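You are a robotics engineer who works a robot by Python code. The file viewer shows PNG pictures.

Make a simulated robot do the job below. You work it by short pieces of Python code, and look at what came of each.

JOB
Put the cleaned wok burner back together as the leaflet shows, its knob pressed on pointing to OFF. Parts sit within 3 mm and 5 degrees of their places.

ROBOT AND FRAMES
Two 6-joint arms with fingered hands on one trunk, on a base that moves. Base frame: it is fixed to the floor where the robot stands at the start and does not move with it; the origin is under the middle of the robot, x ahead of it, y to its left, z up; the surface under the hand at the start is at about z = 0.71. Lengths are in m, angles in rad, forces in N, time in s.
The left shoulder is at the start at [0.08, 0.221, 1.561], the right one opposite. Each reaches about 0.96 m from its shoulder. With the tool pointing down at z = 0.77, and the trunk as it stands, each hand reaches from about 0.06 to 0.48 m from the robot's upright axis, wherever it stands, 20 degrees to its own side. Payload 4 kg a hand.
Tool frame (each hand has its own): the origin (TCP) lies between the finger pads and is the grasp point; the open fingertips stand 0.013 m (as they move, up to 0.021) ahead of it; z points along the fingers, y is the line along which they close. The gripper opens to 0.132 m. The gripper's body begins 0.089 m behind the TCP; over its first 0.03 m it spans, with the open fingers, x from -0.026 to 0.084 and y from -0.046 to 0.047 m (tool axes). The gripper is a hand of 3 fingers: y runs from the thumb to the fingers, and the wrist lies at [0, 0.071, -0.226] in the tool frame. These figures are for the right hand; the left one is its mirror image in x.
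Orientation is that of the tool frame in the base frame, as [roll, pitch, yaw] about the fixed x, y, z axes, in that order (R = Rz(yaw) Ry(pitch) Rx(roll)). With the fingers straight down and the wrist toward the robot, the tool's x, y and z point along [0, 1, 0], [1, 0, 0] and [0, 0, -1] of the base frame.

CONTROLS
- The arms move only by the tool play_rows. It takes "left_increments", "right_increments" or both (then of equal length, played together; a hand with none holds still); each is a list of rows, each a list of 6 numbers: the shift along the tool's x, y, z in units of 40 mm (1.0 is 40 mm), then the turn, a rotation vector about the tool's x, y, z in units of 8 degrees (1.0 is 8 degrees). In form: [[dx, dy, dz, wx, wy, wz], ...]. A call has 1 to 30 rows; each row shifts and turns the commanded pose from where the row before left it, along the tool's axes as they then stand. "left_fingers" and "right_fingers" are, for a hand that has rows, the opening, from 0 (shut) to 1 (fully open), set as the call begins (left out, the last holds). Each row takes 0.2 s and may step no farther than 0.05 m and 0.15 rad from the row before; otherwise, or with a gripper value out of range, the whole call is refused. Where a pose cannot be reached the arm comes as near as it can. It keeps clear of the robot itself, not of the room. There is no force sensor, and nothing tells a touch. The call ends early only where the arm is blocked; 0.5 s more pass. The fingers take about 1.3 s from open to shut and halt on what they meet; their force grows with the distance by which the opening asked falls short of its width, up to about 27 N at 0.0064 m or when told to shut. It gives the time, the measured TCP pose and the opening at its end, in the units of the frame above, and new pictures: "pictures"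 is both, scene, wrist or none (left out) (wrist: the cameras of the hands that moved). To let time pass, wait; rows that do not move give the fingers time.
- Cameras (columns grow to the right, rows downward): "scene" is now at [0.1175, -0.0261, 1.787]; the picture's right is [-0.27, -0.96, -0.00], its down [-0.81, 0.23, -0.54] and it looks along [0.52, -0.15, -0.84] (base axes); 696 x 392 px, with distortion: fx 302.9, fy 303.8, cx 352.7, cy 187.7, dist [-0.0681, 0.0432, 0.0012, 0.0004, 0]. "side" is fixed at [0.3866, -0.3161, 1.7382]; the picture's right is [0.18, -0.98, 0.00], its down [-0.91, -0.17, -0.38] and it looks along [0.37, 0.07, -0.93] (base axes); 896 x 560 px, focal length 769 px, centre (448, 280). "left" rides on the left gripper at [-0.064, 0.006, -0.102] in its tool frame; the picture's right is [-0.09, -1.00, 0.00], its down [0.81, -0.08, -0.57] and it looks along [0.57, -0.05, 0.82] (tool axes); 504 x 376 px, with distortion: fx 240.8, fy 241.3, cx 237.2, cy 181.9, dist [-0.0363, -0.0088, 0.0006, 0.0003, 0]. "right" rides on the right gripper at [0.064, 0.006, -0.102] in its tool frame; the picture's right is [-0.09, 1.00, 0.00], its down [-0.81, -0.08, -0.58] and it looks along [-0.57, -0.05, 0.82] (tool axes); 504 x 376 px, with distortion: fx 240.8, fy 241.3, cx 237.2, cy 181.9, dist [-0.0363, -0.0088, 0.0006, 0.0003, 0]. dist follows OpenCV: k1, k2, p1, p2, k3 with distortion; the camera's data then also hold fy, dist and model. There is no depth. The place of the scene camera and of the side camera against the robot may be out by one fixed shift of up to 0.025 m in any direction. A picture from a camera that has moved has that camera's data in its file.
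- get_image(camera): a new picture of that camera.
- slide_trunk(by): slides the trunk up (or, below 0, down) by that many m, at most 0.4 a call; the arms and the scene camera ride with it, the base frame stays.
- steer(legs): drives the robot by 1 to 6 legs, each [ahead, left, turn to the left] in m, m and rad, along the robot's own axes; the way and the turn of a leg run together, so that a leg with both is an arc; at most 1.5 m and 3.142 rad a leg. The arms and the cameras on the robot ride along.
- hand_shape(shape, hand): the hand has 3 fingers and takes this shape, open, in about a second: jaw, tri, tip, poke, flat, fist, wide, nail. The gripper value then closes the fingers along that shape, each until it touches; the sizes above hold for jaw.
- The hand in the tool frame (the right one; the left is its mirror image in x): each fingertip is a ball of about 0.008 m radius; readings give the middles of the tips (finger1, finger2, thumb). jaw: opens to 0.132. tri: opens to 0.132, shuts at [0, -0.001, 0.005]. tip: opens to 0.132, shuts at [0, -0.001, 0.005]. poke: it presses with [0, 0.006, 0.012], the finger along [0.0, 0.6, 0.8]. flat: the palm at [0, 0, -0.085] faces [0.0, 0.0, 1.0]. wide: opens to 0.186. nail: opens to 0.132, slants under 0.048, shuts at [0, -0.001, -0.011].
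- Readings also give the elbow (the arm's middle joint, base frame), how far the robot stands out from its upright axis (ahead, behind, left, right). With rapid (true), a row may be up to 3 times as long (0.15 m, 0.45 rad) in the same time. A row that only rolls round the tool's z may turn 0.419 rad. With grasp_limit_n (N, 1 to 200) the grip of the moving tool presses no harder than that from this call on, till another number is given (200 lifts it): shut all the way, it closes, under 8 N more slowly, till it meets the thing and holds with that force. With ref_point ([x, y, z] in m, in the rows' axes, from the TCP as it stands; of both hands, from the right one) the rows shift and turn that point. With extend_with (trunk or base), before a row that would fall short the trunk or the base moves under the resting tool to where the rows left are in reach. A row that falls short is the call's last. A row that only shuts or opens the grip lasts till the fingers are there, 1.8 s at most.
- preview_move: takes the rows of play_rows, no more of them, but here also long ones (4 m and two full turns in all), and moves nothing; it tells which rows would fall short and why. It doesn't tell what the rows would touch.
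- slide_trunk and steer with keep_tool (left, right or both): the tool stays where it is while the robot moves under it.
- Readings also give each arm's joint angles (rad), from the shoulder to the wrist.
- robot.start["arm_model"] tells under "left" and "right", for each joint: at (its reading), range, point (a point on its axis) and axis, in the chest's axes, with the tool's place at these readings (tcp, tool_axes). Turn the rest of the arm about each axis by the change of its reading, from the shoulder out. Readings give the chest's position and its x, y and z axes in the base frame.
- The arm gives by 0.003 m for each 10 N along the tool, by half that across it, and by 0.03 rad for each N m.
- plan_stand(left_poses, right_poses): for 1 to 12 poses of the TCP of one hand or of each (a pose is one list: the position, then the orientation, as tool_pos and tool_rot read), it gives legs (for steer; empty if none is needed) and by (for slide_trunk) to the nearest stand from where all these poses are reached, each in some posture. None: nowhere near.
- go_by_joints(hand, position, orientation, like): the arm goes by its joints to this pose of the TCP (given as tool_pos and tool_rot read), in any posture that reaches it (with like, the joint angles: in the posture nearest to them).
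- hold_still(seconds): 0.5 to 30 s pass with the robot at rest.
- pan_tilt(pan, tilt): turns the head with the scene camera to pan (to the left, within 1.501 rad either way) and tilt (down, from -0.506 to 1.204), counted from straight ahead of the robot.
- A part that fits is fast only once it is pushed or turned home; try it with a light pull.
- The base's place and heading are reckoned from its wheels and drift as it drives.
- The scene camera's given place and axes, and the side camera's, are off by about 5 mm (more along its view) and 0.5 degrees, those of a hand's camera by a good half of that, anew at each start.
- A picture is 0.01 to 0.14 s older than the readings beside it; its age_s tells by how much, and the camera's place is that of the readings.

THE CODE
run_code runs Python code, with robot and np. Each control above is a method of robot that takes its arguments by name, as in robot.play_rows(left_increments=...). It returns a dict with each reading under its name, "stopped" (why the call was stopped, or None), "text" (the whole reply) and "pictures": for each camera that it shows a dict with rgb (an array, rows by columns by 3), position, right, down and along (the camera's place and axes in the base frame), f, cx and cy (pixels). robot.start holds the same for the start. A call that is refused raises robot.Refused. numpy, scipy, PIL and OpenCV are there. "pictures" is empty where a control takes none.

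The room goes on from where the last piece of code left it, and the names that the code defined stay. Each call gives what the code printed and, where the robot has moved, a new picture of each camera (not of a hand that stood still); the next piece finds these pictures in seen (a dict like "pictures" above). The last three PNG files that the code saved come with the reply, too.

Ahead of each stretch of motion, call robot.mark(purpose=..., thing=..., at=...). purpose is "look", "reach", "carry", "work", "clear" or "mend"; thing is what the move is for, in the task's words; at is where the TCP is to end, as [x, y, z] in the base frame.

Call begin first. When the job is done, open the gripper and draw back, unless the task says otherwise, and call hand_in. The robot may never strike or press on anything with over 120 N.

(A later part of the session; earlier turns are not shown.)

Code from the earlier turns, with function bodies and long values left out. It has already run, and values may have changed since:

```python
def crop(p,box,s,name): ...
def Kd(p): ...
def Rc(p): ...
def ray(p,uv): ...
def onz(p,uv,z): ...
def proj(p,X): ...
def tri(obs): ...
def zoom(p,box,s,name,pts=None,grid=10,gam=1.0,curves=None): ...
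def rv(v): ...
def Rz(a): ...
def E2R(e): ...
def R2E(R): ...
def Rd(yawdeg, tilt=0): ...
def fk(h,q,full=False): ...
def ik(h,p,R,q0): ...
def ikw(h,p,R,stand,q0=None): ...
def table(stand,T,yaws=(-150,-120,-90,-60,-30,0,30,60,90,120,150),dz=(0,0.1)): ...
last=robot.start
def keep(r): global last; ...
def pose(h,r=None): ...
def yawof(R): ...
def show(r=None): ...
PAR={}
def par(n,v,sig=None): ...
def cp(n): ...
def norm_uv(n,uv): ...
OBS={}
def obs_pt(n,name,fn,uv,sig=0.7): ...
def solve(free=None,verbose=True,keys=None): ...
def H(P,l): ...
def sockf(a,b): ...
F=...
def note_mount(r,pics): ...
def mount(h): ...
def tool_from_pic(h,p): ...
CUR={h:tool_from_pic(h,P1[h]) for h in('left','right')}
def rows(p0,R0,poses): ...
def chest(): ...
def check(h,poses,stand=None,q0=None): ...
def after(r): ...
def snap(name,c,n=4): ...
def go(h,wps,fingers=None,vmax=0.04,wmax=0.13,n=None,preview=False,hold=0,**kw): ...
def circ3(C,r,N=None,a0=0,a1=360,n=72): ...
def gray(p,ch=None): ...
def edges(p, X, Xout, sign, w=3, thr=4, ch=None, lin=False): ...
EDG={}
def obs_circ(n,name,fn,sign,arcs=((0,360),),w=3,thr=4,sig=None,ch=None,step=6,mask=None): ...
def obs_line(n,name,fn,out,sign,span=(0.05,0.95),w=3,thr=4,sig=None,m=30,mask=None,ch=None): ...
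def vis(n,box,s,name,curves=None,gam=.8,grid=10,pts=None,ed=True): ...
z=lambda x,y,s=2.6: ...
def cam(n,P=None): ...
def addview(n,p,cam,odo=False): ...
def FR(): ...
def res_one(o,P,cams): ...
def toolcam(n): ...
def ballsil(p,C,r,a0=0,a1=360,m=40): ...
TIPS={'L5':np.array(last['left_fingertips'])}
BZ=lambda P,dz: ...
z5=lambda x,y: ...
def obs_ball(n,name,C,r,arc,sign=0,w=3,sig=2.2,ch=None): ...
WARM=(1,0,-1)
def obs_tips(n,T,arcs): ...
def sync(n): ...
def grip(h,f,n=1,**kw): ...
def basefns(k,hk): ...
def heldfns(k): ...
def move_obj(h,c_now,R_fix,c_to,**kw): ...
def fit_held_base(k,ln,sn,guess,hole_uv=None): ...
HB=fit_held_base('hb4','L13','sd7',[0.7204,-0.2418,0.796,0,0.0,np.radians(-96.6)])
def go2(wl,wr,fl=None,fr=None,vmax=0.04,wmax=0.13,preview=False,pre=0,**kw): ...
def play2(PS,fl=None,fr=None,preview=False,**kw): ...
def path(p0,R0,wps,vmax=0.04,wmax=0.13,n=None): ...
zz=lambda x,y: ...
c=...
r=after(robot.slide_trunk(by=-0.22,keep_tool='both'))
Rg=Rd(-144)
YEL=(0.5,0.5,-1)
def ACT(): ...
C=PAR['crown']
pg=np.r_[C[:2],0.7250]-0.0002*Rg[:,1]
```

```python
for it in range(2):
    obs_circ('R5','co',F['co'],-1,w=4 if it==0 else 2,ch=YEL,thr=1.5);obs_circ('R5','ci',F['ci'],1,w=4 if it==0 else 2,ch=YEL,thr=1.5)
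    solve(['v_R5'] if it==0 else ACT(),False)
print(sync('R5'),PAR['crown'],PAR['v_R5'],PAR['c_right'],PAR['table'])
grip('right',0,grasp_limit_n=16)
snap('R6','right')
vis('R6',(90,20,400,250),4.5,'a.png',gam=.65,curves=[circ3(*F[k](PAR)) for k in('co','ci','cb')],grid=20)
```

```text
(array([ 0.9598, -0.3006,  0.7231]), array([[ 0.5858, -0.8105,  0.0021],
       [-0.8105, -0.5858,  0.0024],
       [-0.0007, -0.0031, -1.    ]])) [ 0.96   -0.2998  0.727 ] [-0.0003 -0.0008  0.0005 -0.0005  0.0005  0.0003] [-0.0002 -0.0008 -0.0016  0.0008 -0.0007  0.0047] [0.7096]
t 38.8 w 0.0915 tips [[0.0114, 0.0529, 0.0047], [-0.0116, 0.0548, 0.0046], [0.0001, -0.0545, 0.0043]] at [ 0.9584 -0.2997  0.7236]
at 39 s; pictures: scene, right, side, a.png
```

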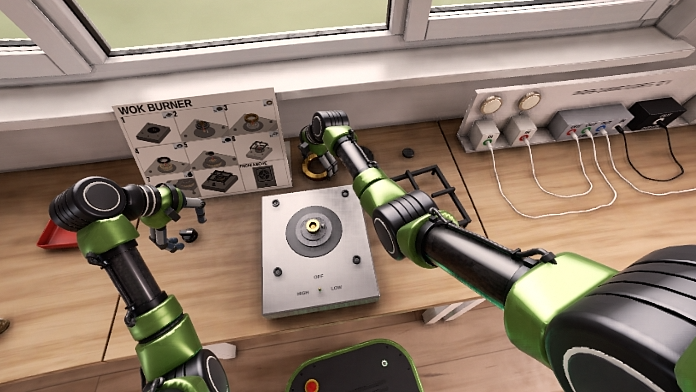

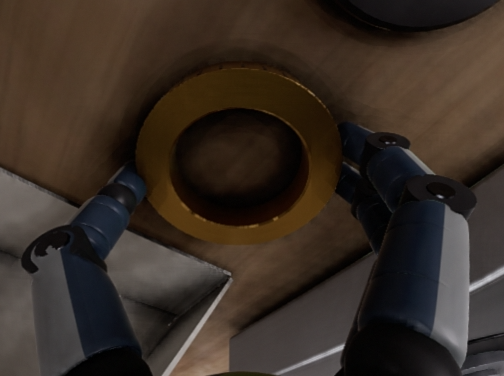

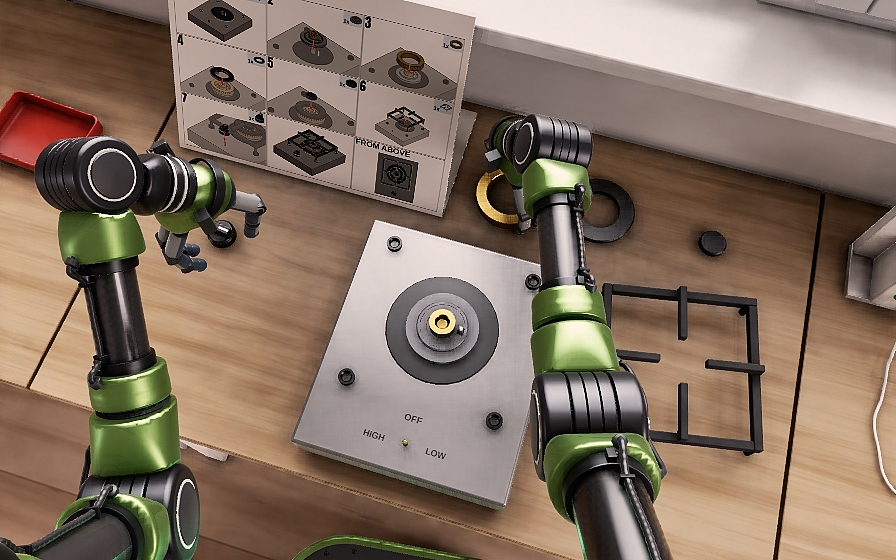

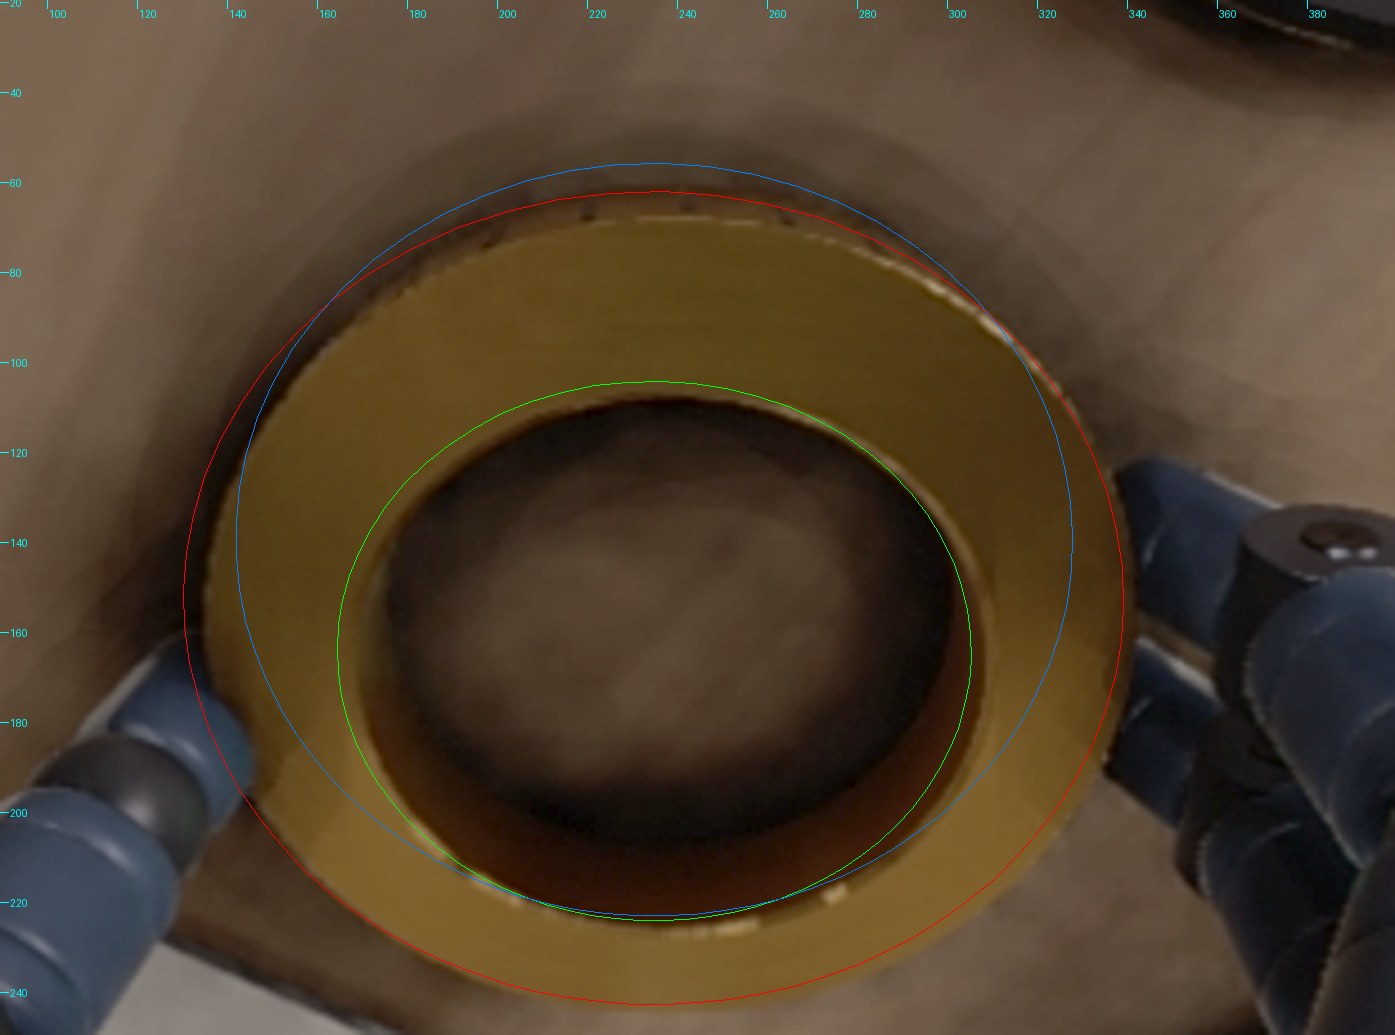

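```python
CUR['right']=sync('R5');p0,R0=CUR['right'];Rp=Rd(-120);hc=PAR['hob'][:2]
robot.mark(purpose='carry',thing='brass crown',at=[hc[0],hc[1],0.792])
go('right',[(p0+[-0.002,0,0.035],R0),([0.91,-0.298,0.825],Rd(-140)),([0.79,-0.262,0.84],Rd(-126)),([hc[0],hc[1],0.822],Rp)],vmax=0.03)
snap('R7','right');snap('sd9','side')
vis('R7',(90,0,400,260),4.5,'a.png',gam=.65,curves=[circ3(*HB[k](PAR)) for k in('top','fl')]+[circ3(*F['disc'](PAR))],grid=20)
vis('sd9',(380,265,505,390),9,'b.png',curves=[circ3(*HB[k](PAR)) for k in('top','fl')]+[circ3(*F['disc'](PAR))])
```

```text
right t 41.9 at [ 0.719  -0.2432  0.8238] yaw -119.94 z [ 0.0007  0.0007 -1.    ] err mm [-0.9 -1.1  1.8] w 0.0913
at 42 s; pictures: scene, right, side, a.png, b.png
```

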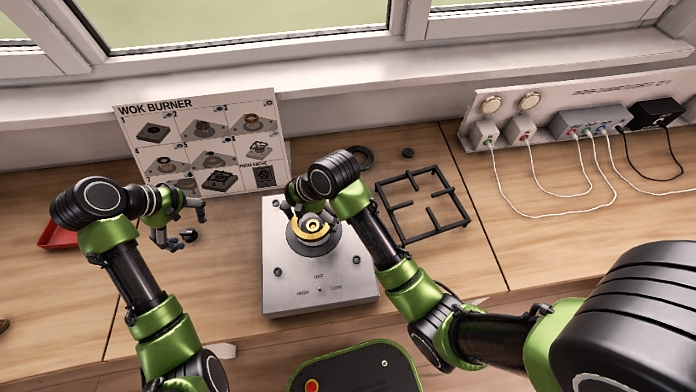

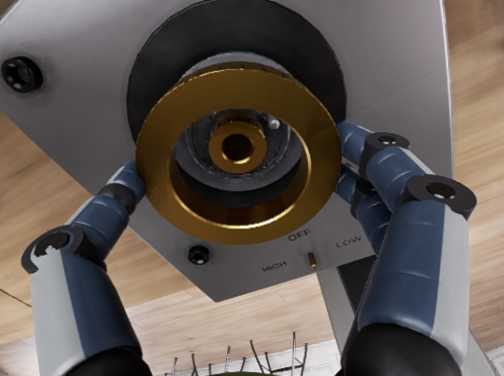

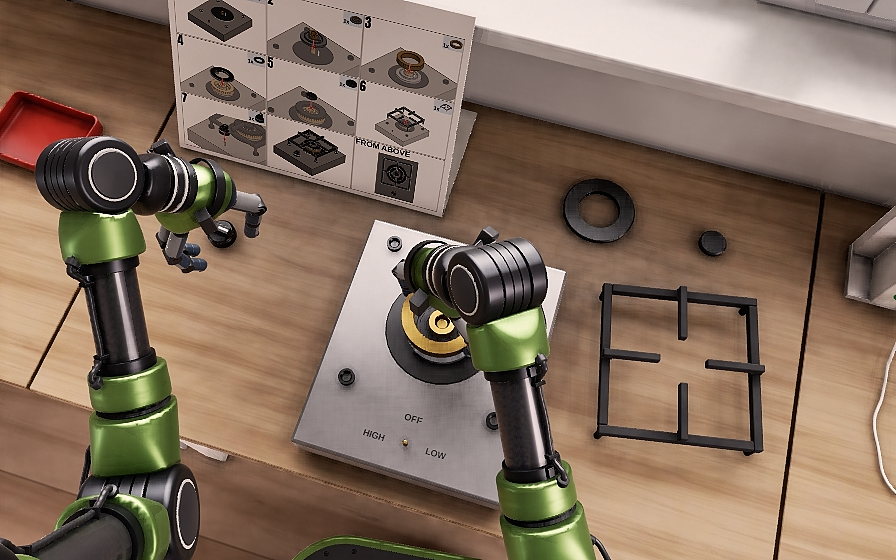

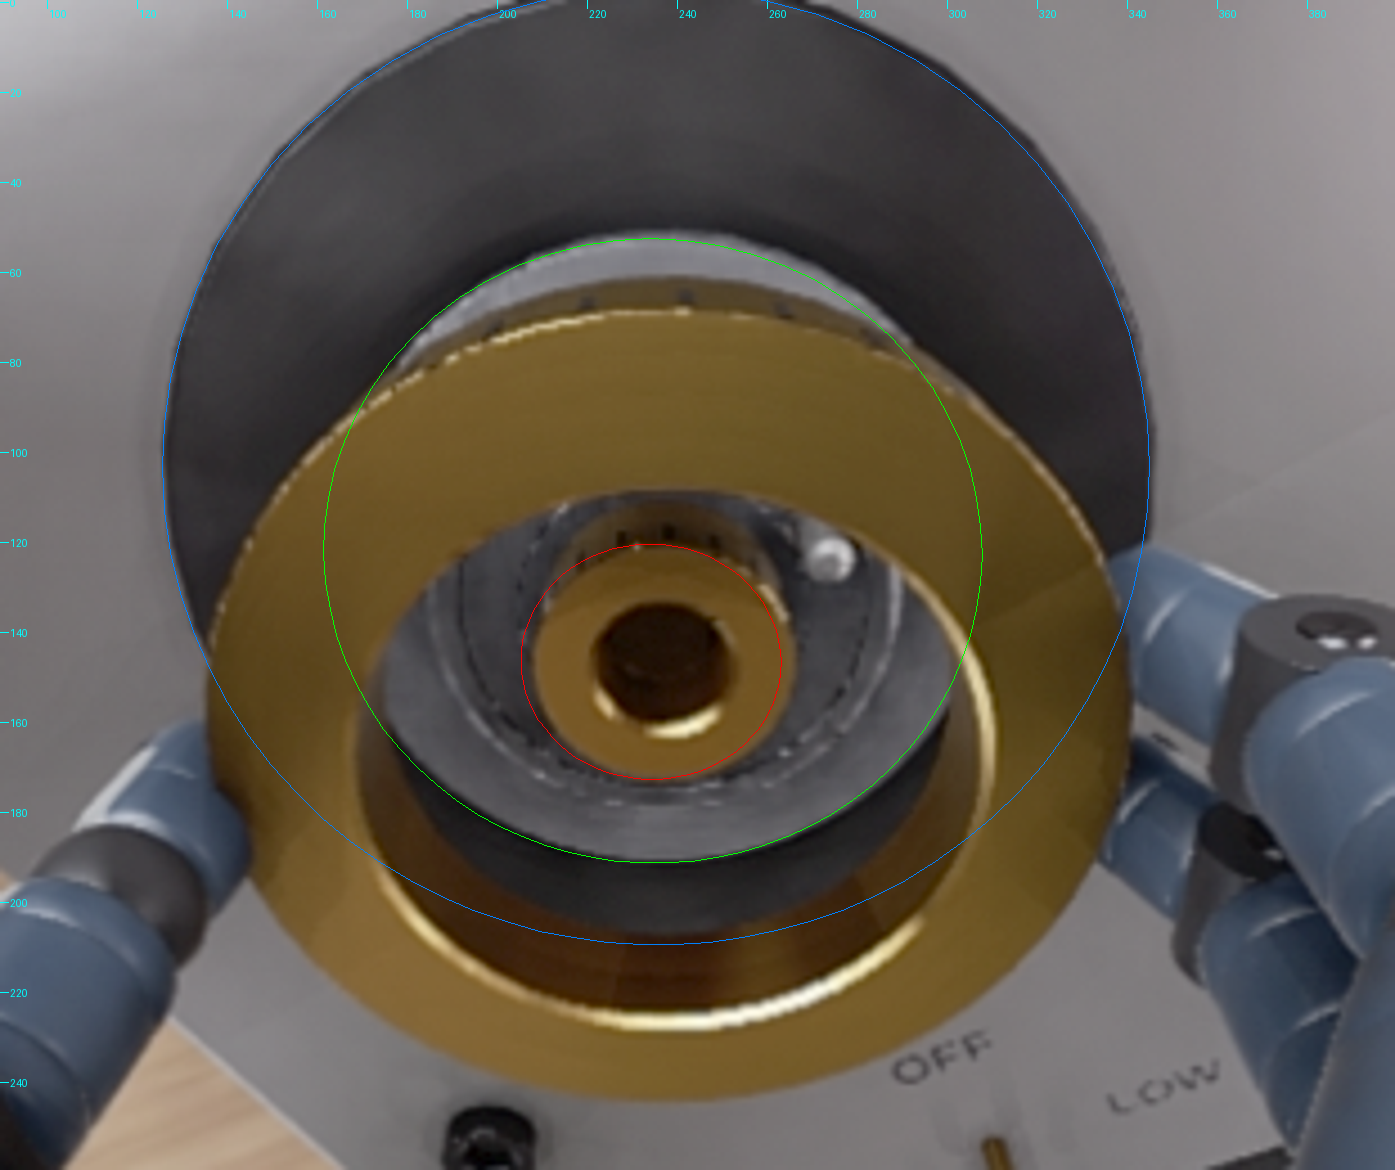

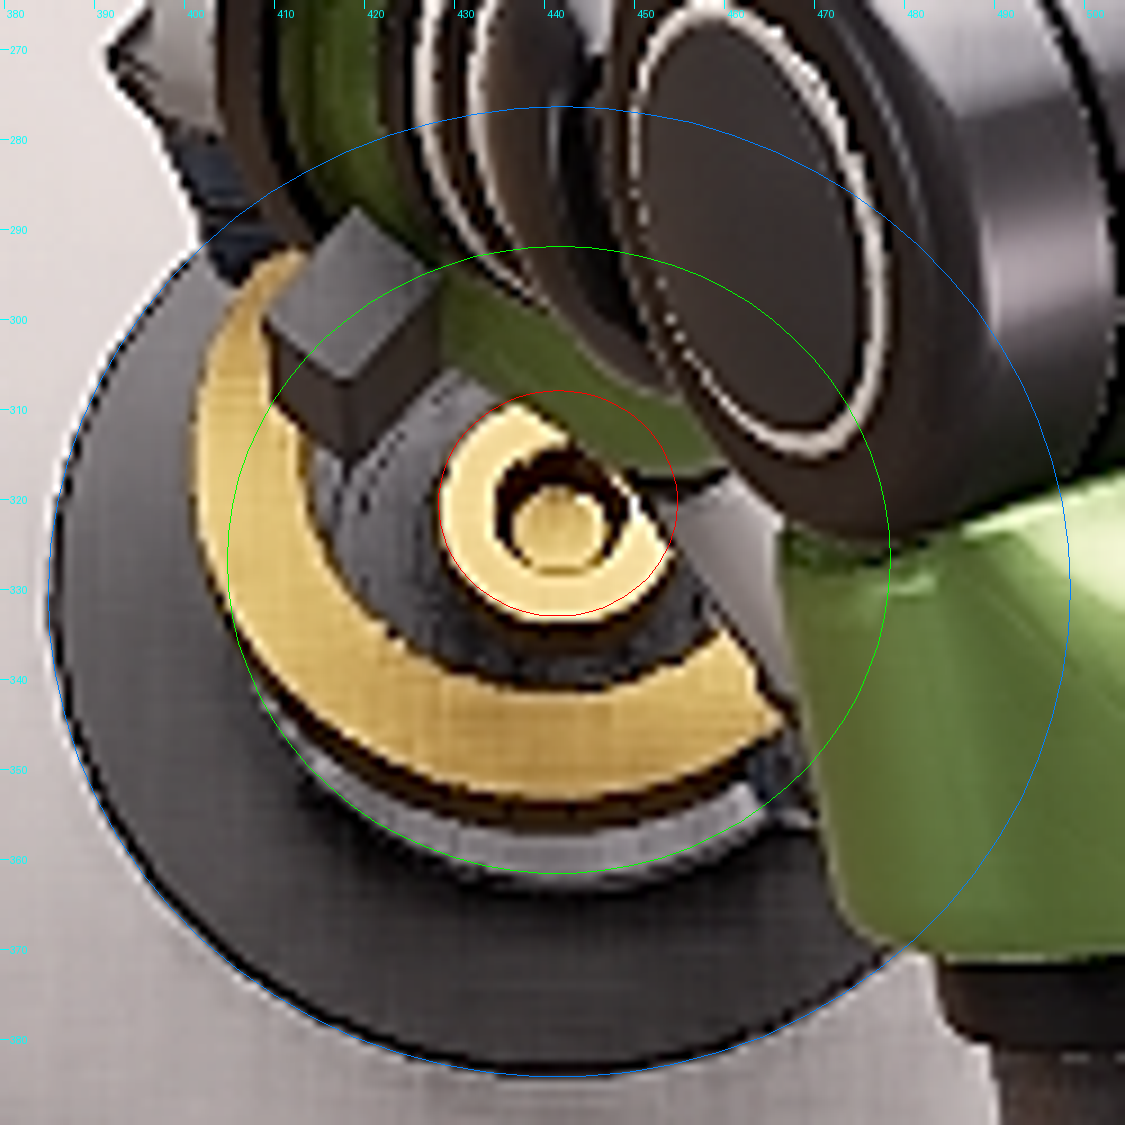

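```python
par('sb',[0.7202,-0.2421,0.799,0,0,np.radians(-96.6)],[.003,.003,.005,.01,.01,.1]);SB=heldfns('sb')
def ringfns(k,dim,hgt):
    def T(P): x=P[k];return x[:3],rv([x[3],x[4],0])[:,2]
    return dict(o=lambda P:(T(P)[0],P[dim][0],T(P)[1]),i=lambda P:(T(P)[0],P[dim][1],T(P)[1]),b=lambda P:(T(P)[0]-hgt*T(P)[1],P[dim][0],T(P)[1]),ib=lambda P:(T(P)[0]-hgt*T(P)[1],P[dim][1],T(P)[1]))
par('hc1',[0.719,-0.243,0.827,0,0],[.01,.01,.01,.05,.05]);HC=ringfns('hc1','cdim',0.0172)
obs_pt('R7','sNL',F['sNL'],(198.5,255),1);obs_pt('R7','sFL',F['sFL'],(21.5,74),1.5)
for it in range(3):
    w=4 if it==0 else 2
    c=[obs_circ('R7','disc',F['disc'],1,w=w,arcs=((-110,60),)),obs_circ('R7','sbt',SB['top'],-1,w=w,ch=YEL,thr=2,arcs=((50,250),)),obs_circ('R7','sbf',SB['fl'],-1,w=w,arcs=((-60,0),(110,190))),
     obs_circ('R7','hco',HC['o'],-1,w=w,ch=YEL,thr=2,arcs=((-110,-70),(10,50),(100,215))),obs_circ('R7','hci',HC['i'],1,w=w,ch=YEL,thr=2,arcs=((-85,25),)),obs_circ('R7','hcb',HC['b'],-1,w=w,ch=YEL,thr=2,arcs=((-55,-5),)),
     obs_circ('sd9','hco',HC['o'],-1,w=2,arcs=((70,205),)),obs_circ('sd9','hci',HC['i'],1,w=2,arcs=((100,210),)),
     obs_circ('sd8','sbt',SB['top'],-1,w=2),obs_circ('sd8','sbf',SB['fl'],-1,w=2,arcs=((-100,110),)),obs_circ('sd8','disc',F['disc'],1,w=2),
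     obs_circ('L14','sbf',SB['fl'],-1,w=w+1,arcs=((-150,15),(100,160))),obs_circ('L14','sbt',SB['top'],-1,w=w+1,ch=YEL,thr=2,arcs=((40,210),)),obs_circ('L14','disc',F['disc'],1,w=w,arcs=((-150,-80),(-25,20),(100,160)))]
    solve(['hc1','sb','v_R7','v_L14'] if it<2 else ACT(),False)
print(c)
for k in('hc1','sb','hob','v_R7','v_L14','c_right','c_left'):print(k,PAR[k])
print('crown bottom - base axis',(HC['b'](PAR)[0]-SB['fl'](PAR)[0])*1000)
vis('R7',(90,0,400,260),4.5,'a.png',gam=.65,curves=[circ3(*SB[k](PAR)) for k in('top','fl')]+[circ3(*F['disc'](PAR))]+[circ3(*HC[k](PAR)) for k in('o','i','b')],grid=20)
```

```text
[22, 33, 23, 31, 18, 8, 22, 18, 60, 35, 60, 35, 28, 27]
hc1 [ 0.718  -0.2422  0.8266  0.0103  0.0083]
sb [ 0.7198 -0.2428  0.7994 -0.0004  0.0021 -1.686 ]
hob [ 0.7199 -0.2423  0.7677 -0.115 ]
v_R7 [ 0.0001  0.0006 -0.0002  0.0007  0.0015 -0.0004]
v_L14 [ 0.0001  0.0006 -0.0004  0.0009 -0.001  -0.0002]
c_right [-0.0003 -0.001  -0.0015 -0.0008  0.0002  0.0045]
c_left [-0.0021  0.0019 -0.0003 -0.0006 -0.0022 -0.0016]
crown bottom - base axis [-1.9094  0.7647 32.0844]
at 42 s; pictures: a.png
```

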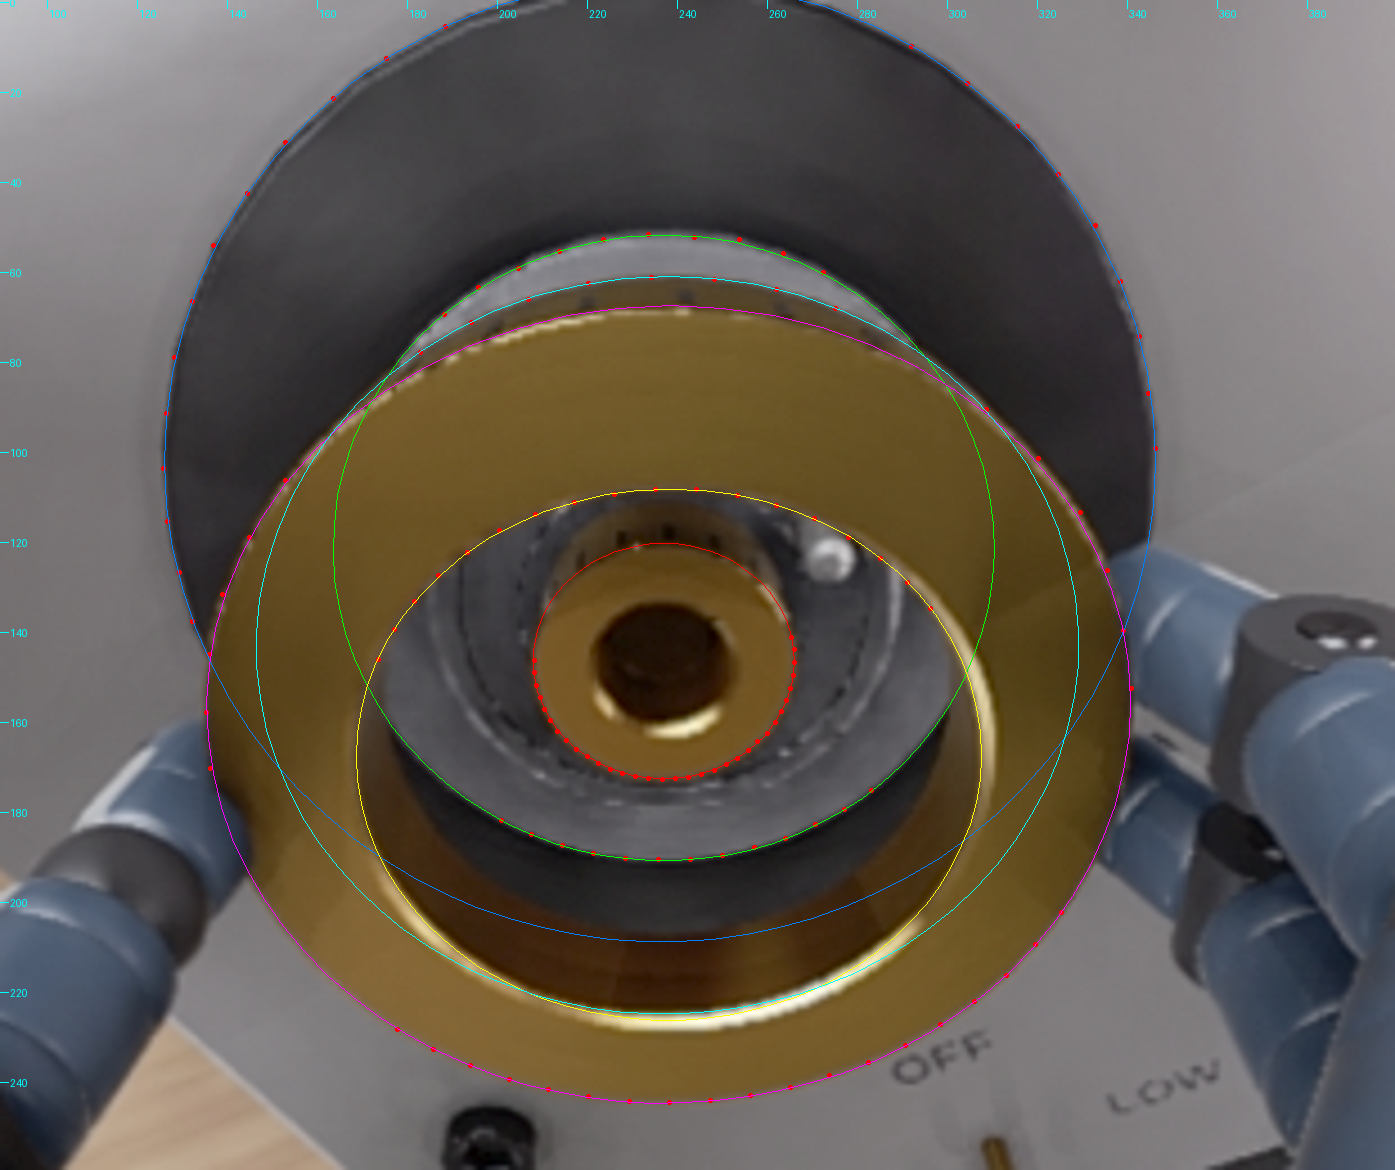

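```python
sync('R7');x=PAR['hc1'];c=HC['b'](PAR)[0];tgt=SB['fl'](PAR)[0]
move_obj('right',c,rv([-0.8*x[3],-0.8*x[4],0]),tgt+[0,0,0.0115],vmax=0.009)
def fit_crown(k,rn,sn,guess,held=True):
    snap(rn,'right');snap(sn,'side');par(k,guess,[.01,.01,.01,.05,.05]);HC=ringfns(k,'cdim',0.0172)
    for it in range(3):
        w=4 if it==0 else 2
        c=[obs_circ(rn,'disc',F['disc'],1,w=w,arcs=((-105,55),)),obs_circ(rn,'sbt',SB['top'],-1,w=w,ch=YEL,thr=2,arcs=((50,250),)),
         obs_circ(rn,'hco',HC['o'],-1,w=w,ch=YEL,thr=2,arcs=((-110,-70),(10,50),(100,215))),obs_circ(rn,'hci',HC['i'],1,w=w,ch=YEL,thr=2,arcs=((-85,25),)),obs_circ(rn,'hcb',HC['b'],-1,w=w,ch=YEL,thr=2,arcs=((-55,-5),)),
         obs_circ(sn,'hco',HC['o'],-1,w=2,arcs=((70,205),)),obs_circ(sn,'hci',HC['i'],1,w=2,arcs=((100,210),))]
        solve([k,'v_'+rn],False,keys=lambda q:q[0] in(rn,sn))
    for q in list(OBS):
        if q[0] in(rn,sn): OBS.pop(q)
    print(c,PAR[k],PAR['v_'+rn]);print('crown bottom - flange',(HC['b'](PAR)[0]-SB['fl'](PAR)[0])*1000)
    vis(rn,(90,0,400,260),4.5,'a.png',gam=.65,curves=[circ3(*SB['top'](PAR)),circ3(*F['disc'](PAR))]+[circ3(*HC[k](PAR)) for k in('o','i','b')],grid=20)
    return HC
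HC2=fit_crown('hc2','R8','sd10',np.r_[tgt+[0,0,0.0287],0,0])
```

```text
right t 43.1 at [ 0.7204 -0.2437  0.801 ] yaw -119.87 z [ 0.0071 -0.0031 -1.    ] err mm [-0.3 -0.6 -2.1] w 0.0913
[21, 33, 31, 18, 8, 22, 18] [ 0.7191 -0.2424  0.8042  0.0045 -0.0031] [-0.0002  0.0008  0.      0.0007  0.0013 -0.0002]
crown bottom - flange [-0.6138  0.4297  9.686 ]
at 43 s; pictures: scene, right, side, a.png
```

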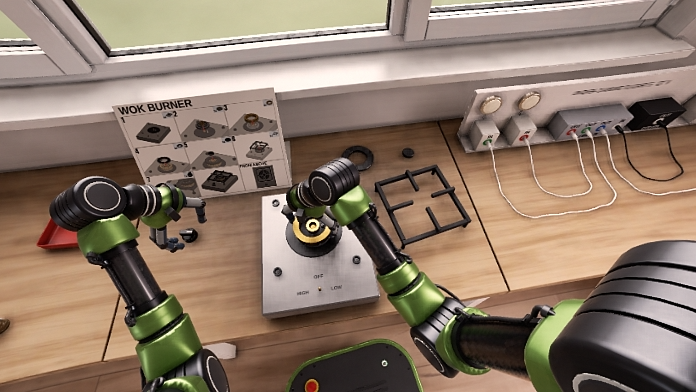

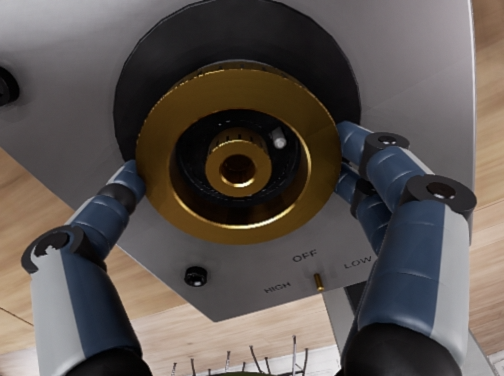

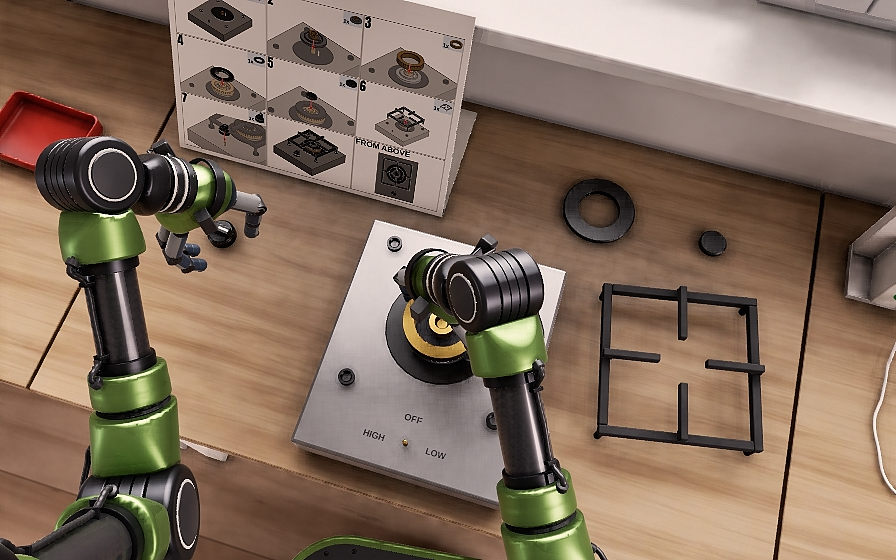

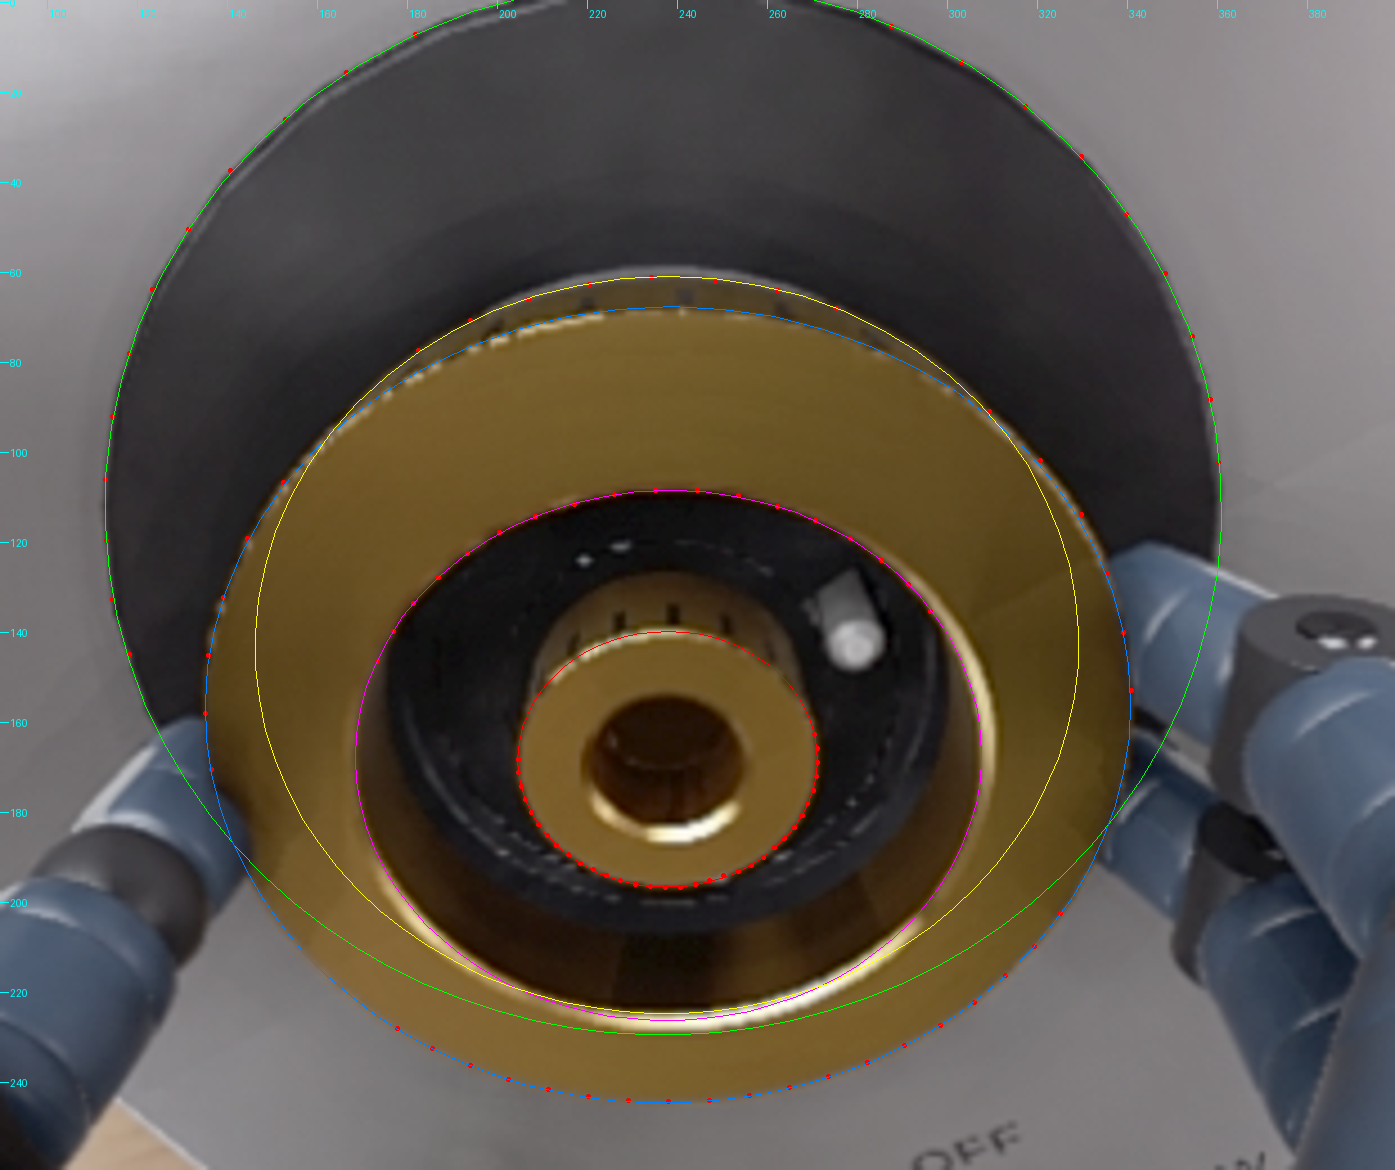

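```python
sync('R8');p0,R0=CUR['right']
go('right',[(p0+[0.0005,-0.0003,-0.002],R0),(p0+[0.0006,-0.0004,-0.0102],R0)],vmax=0.004)
HC3=fit_crown('hc3','R9','sd11',np.r_[tgt+[0,0,0.0175],0,0])
```

```text
right t 44.3 at [ 0.7207 -0.244   0.7928] yaw -119.96 z [ 0.0049 -0.003  -1.    ] err mm [ 0.1 -0.7  1.9] w 0.0912
[21, 33, 31, 18, 8, 22, 18] [ 0.7202 -0.2426  0.7956  0.0059  0.0019] [ 0.0002  0.0008 -0.0004  0.0017 -0.0013 -0.0004]
crown bottom - flange [0.4145 0.2719 1.0552]
at 44 s; pictures: scene, right, side, a.png
```

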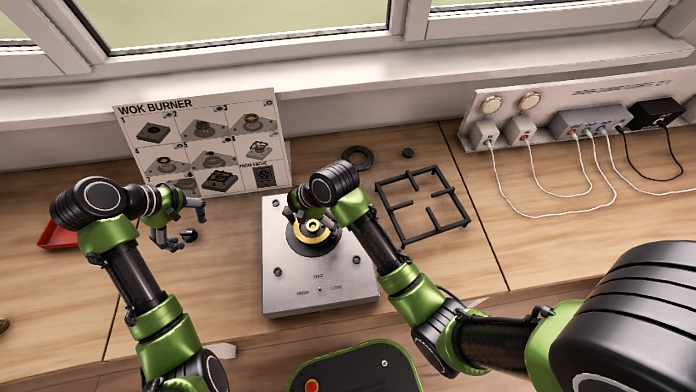

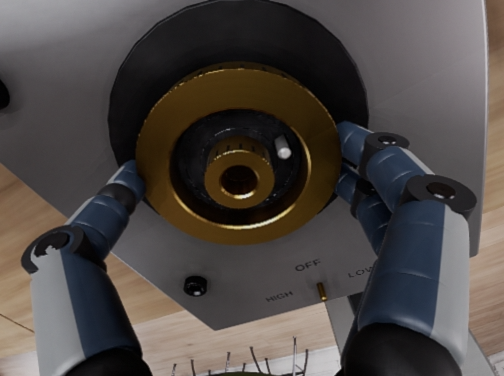

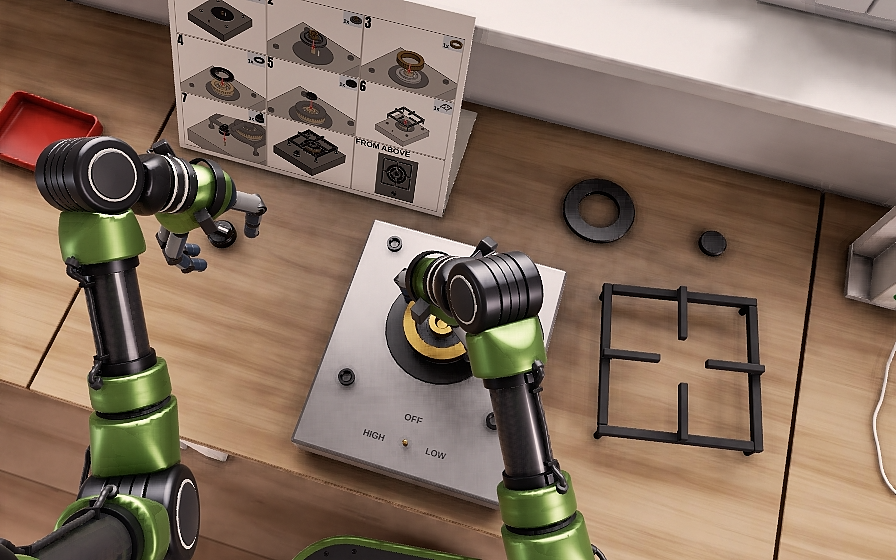

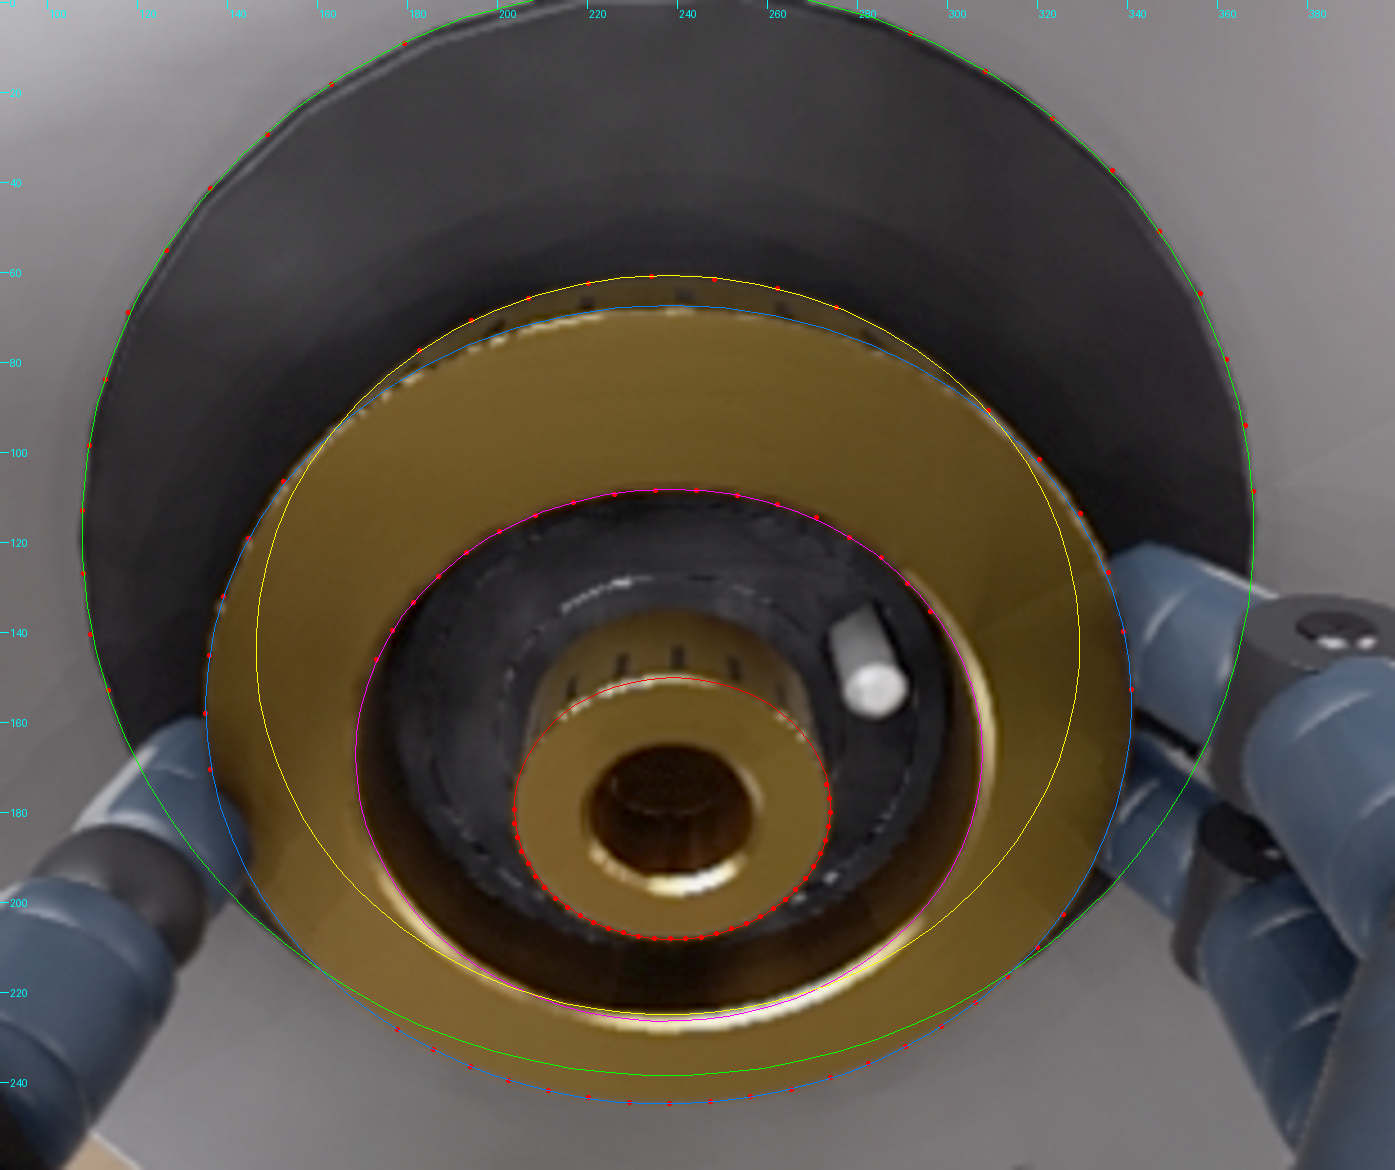

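```python
robot.mark(purpose='clear',thing='brass crown',at=[0.73,-0.25,0.84])
grip('right',0.96,n=2)
snap('R10','right')
PAR['ring'][:]=[0.9592,-0.4325,0.719];PAR['rdim'][:]=[0.052,0.030]
for it in range(3):
    w=4 if it==0 else 2
    c=[obs_circ('sd11','ro',F['ro'],1,w=w-1,arcs=((-120,50),),ch=WARM,thr=2),obs_circ('sd11','ri',F['ri'],-1,w=w-1,arcs=((90,220),),ch=WARM,thr=2),obs_circ('sd11','ri2',F['ri'],1,w=2,arcs=((-90,-10),)),
       obs_circ('R2','ro',F['ro'],1,w=w,arcs=((-10,70),),thr=2,ch=WARM),obs_circ('R2','ri',F['ri'],1,w=w,arcs=((-10,70),)),obs_circ('R2','ri2',F['ri'],-1,w=w,arcs=((110,200),),ch=WARM,thr=2)]
    solve(['ring','rdim'],False)
print(c,PAR['ring'],PAR['rdim'])
cv=[circ3(*F[k](PAR)) for k in('ro','ri','rib')]+[circ3(np.r_[PAR['ring'][:2],0.71],PAR['rdim'][0])]
vis('R2',(10,0,160,80),9,'a.png',gam=.6,curves=cv)
vis('sd11',(555,170,645,250),12,'b.png',gam=.55,curves=cv)
vis('R5',(290,0,504,70),7,'c.png',gam=.45,curves=cv)
```

```text
t 45.6 w 0.1267 tips [[0.0123, 0.0707, 0.0047], [-0.0112, 0.0711, 0.0051], [0.0001, -0.0727, 0.0035]] at [ 0.7207 -0.2438  0.7915]
[28, 21, 13, 6, 6, 15] [ 0.961  -0.4338  0.719 ] [0.052  0.0304]
at 46 s; pictures: scene, right, side, a.png, b.png, c.png
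```

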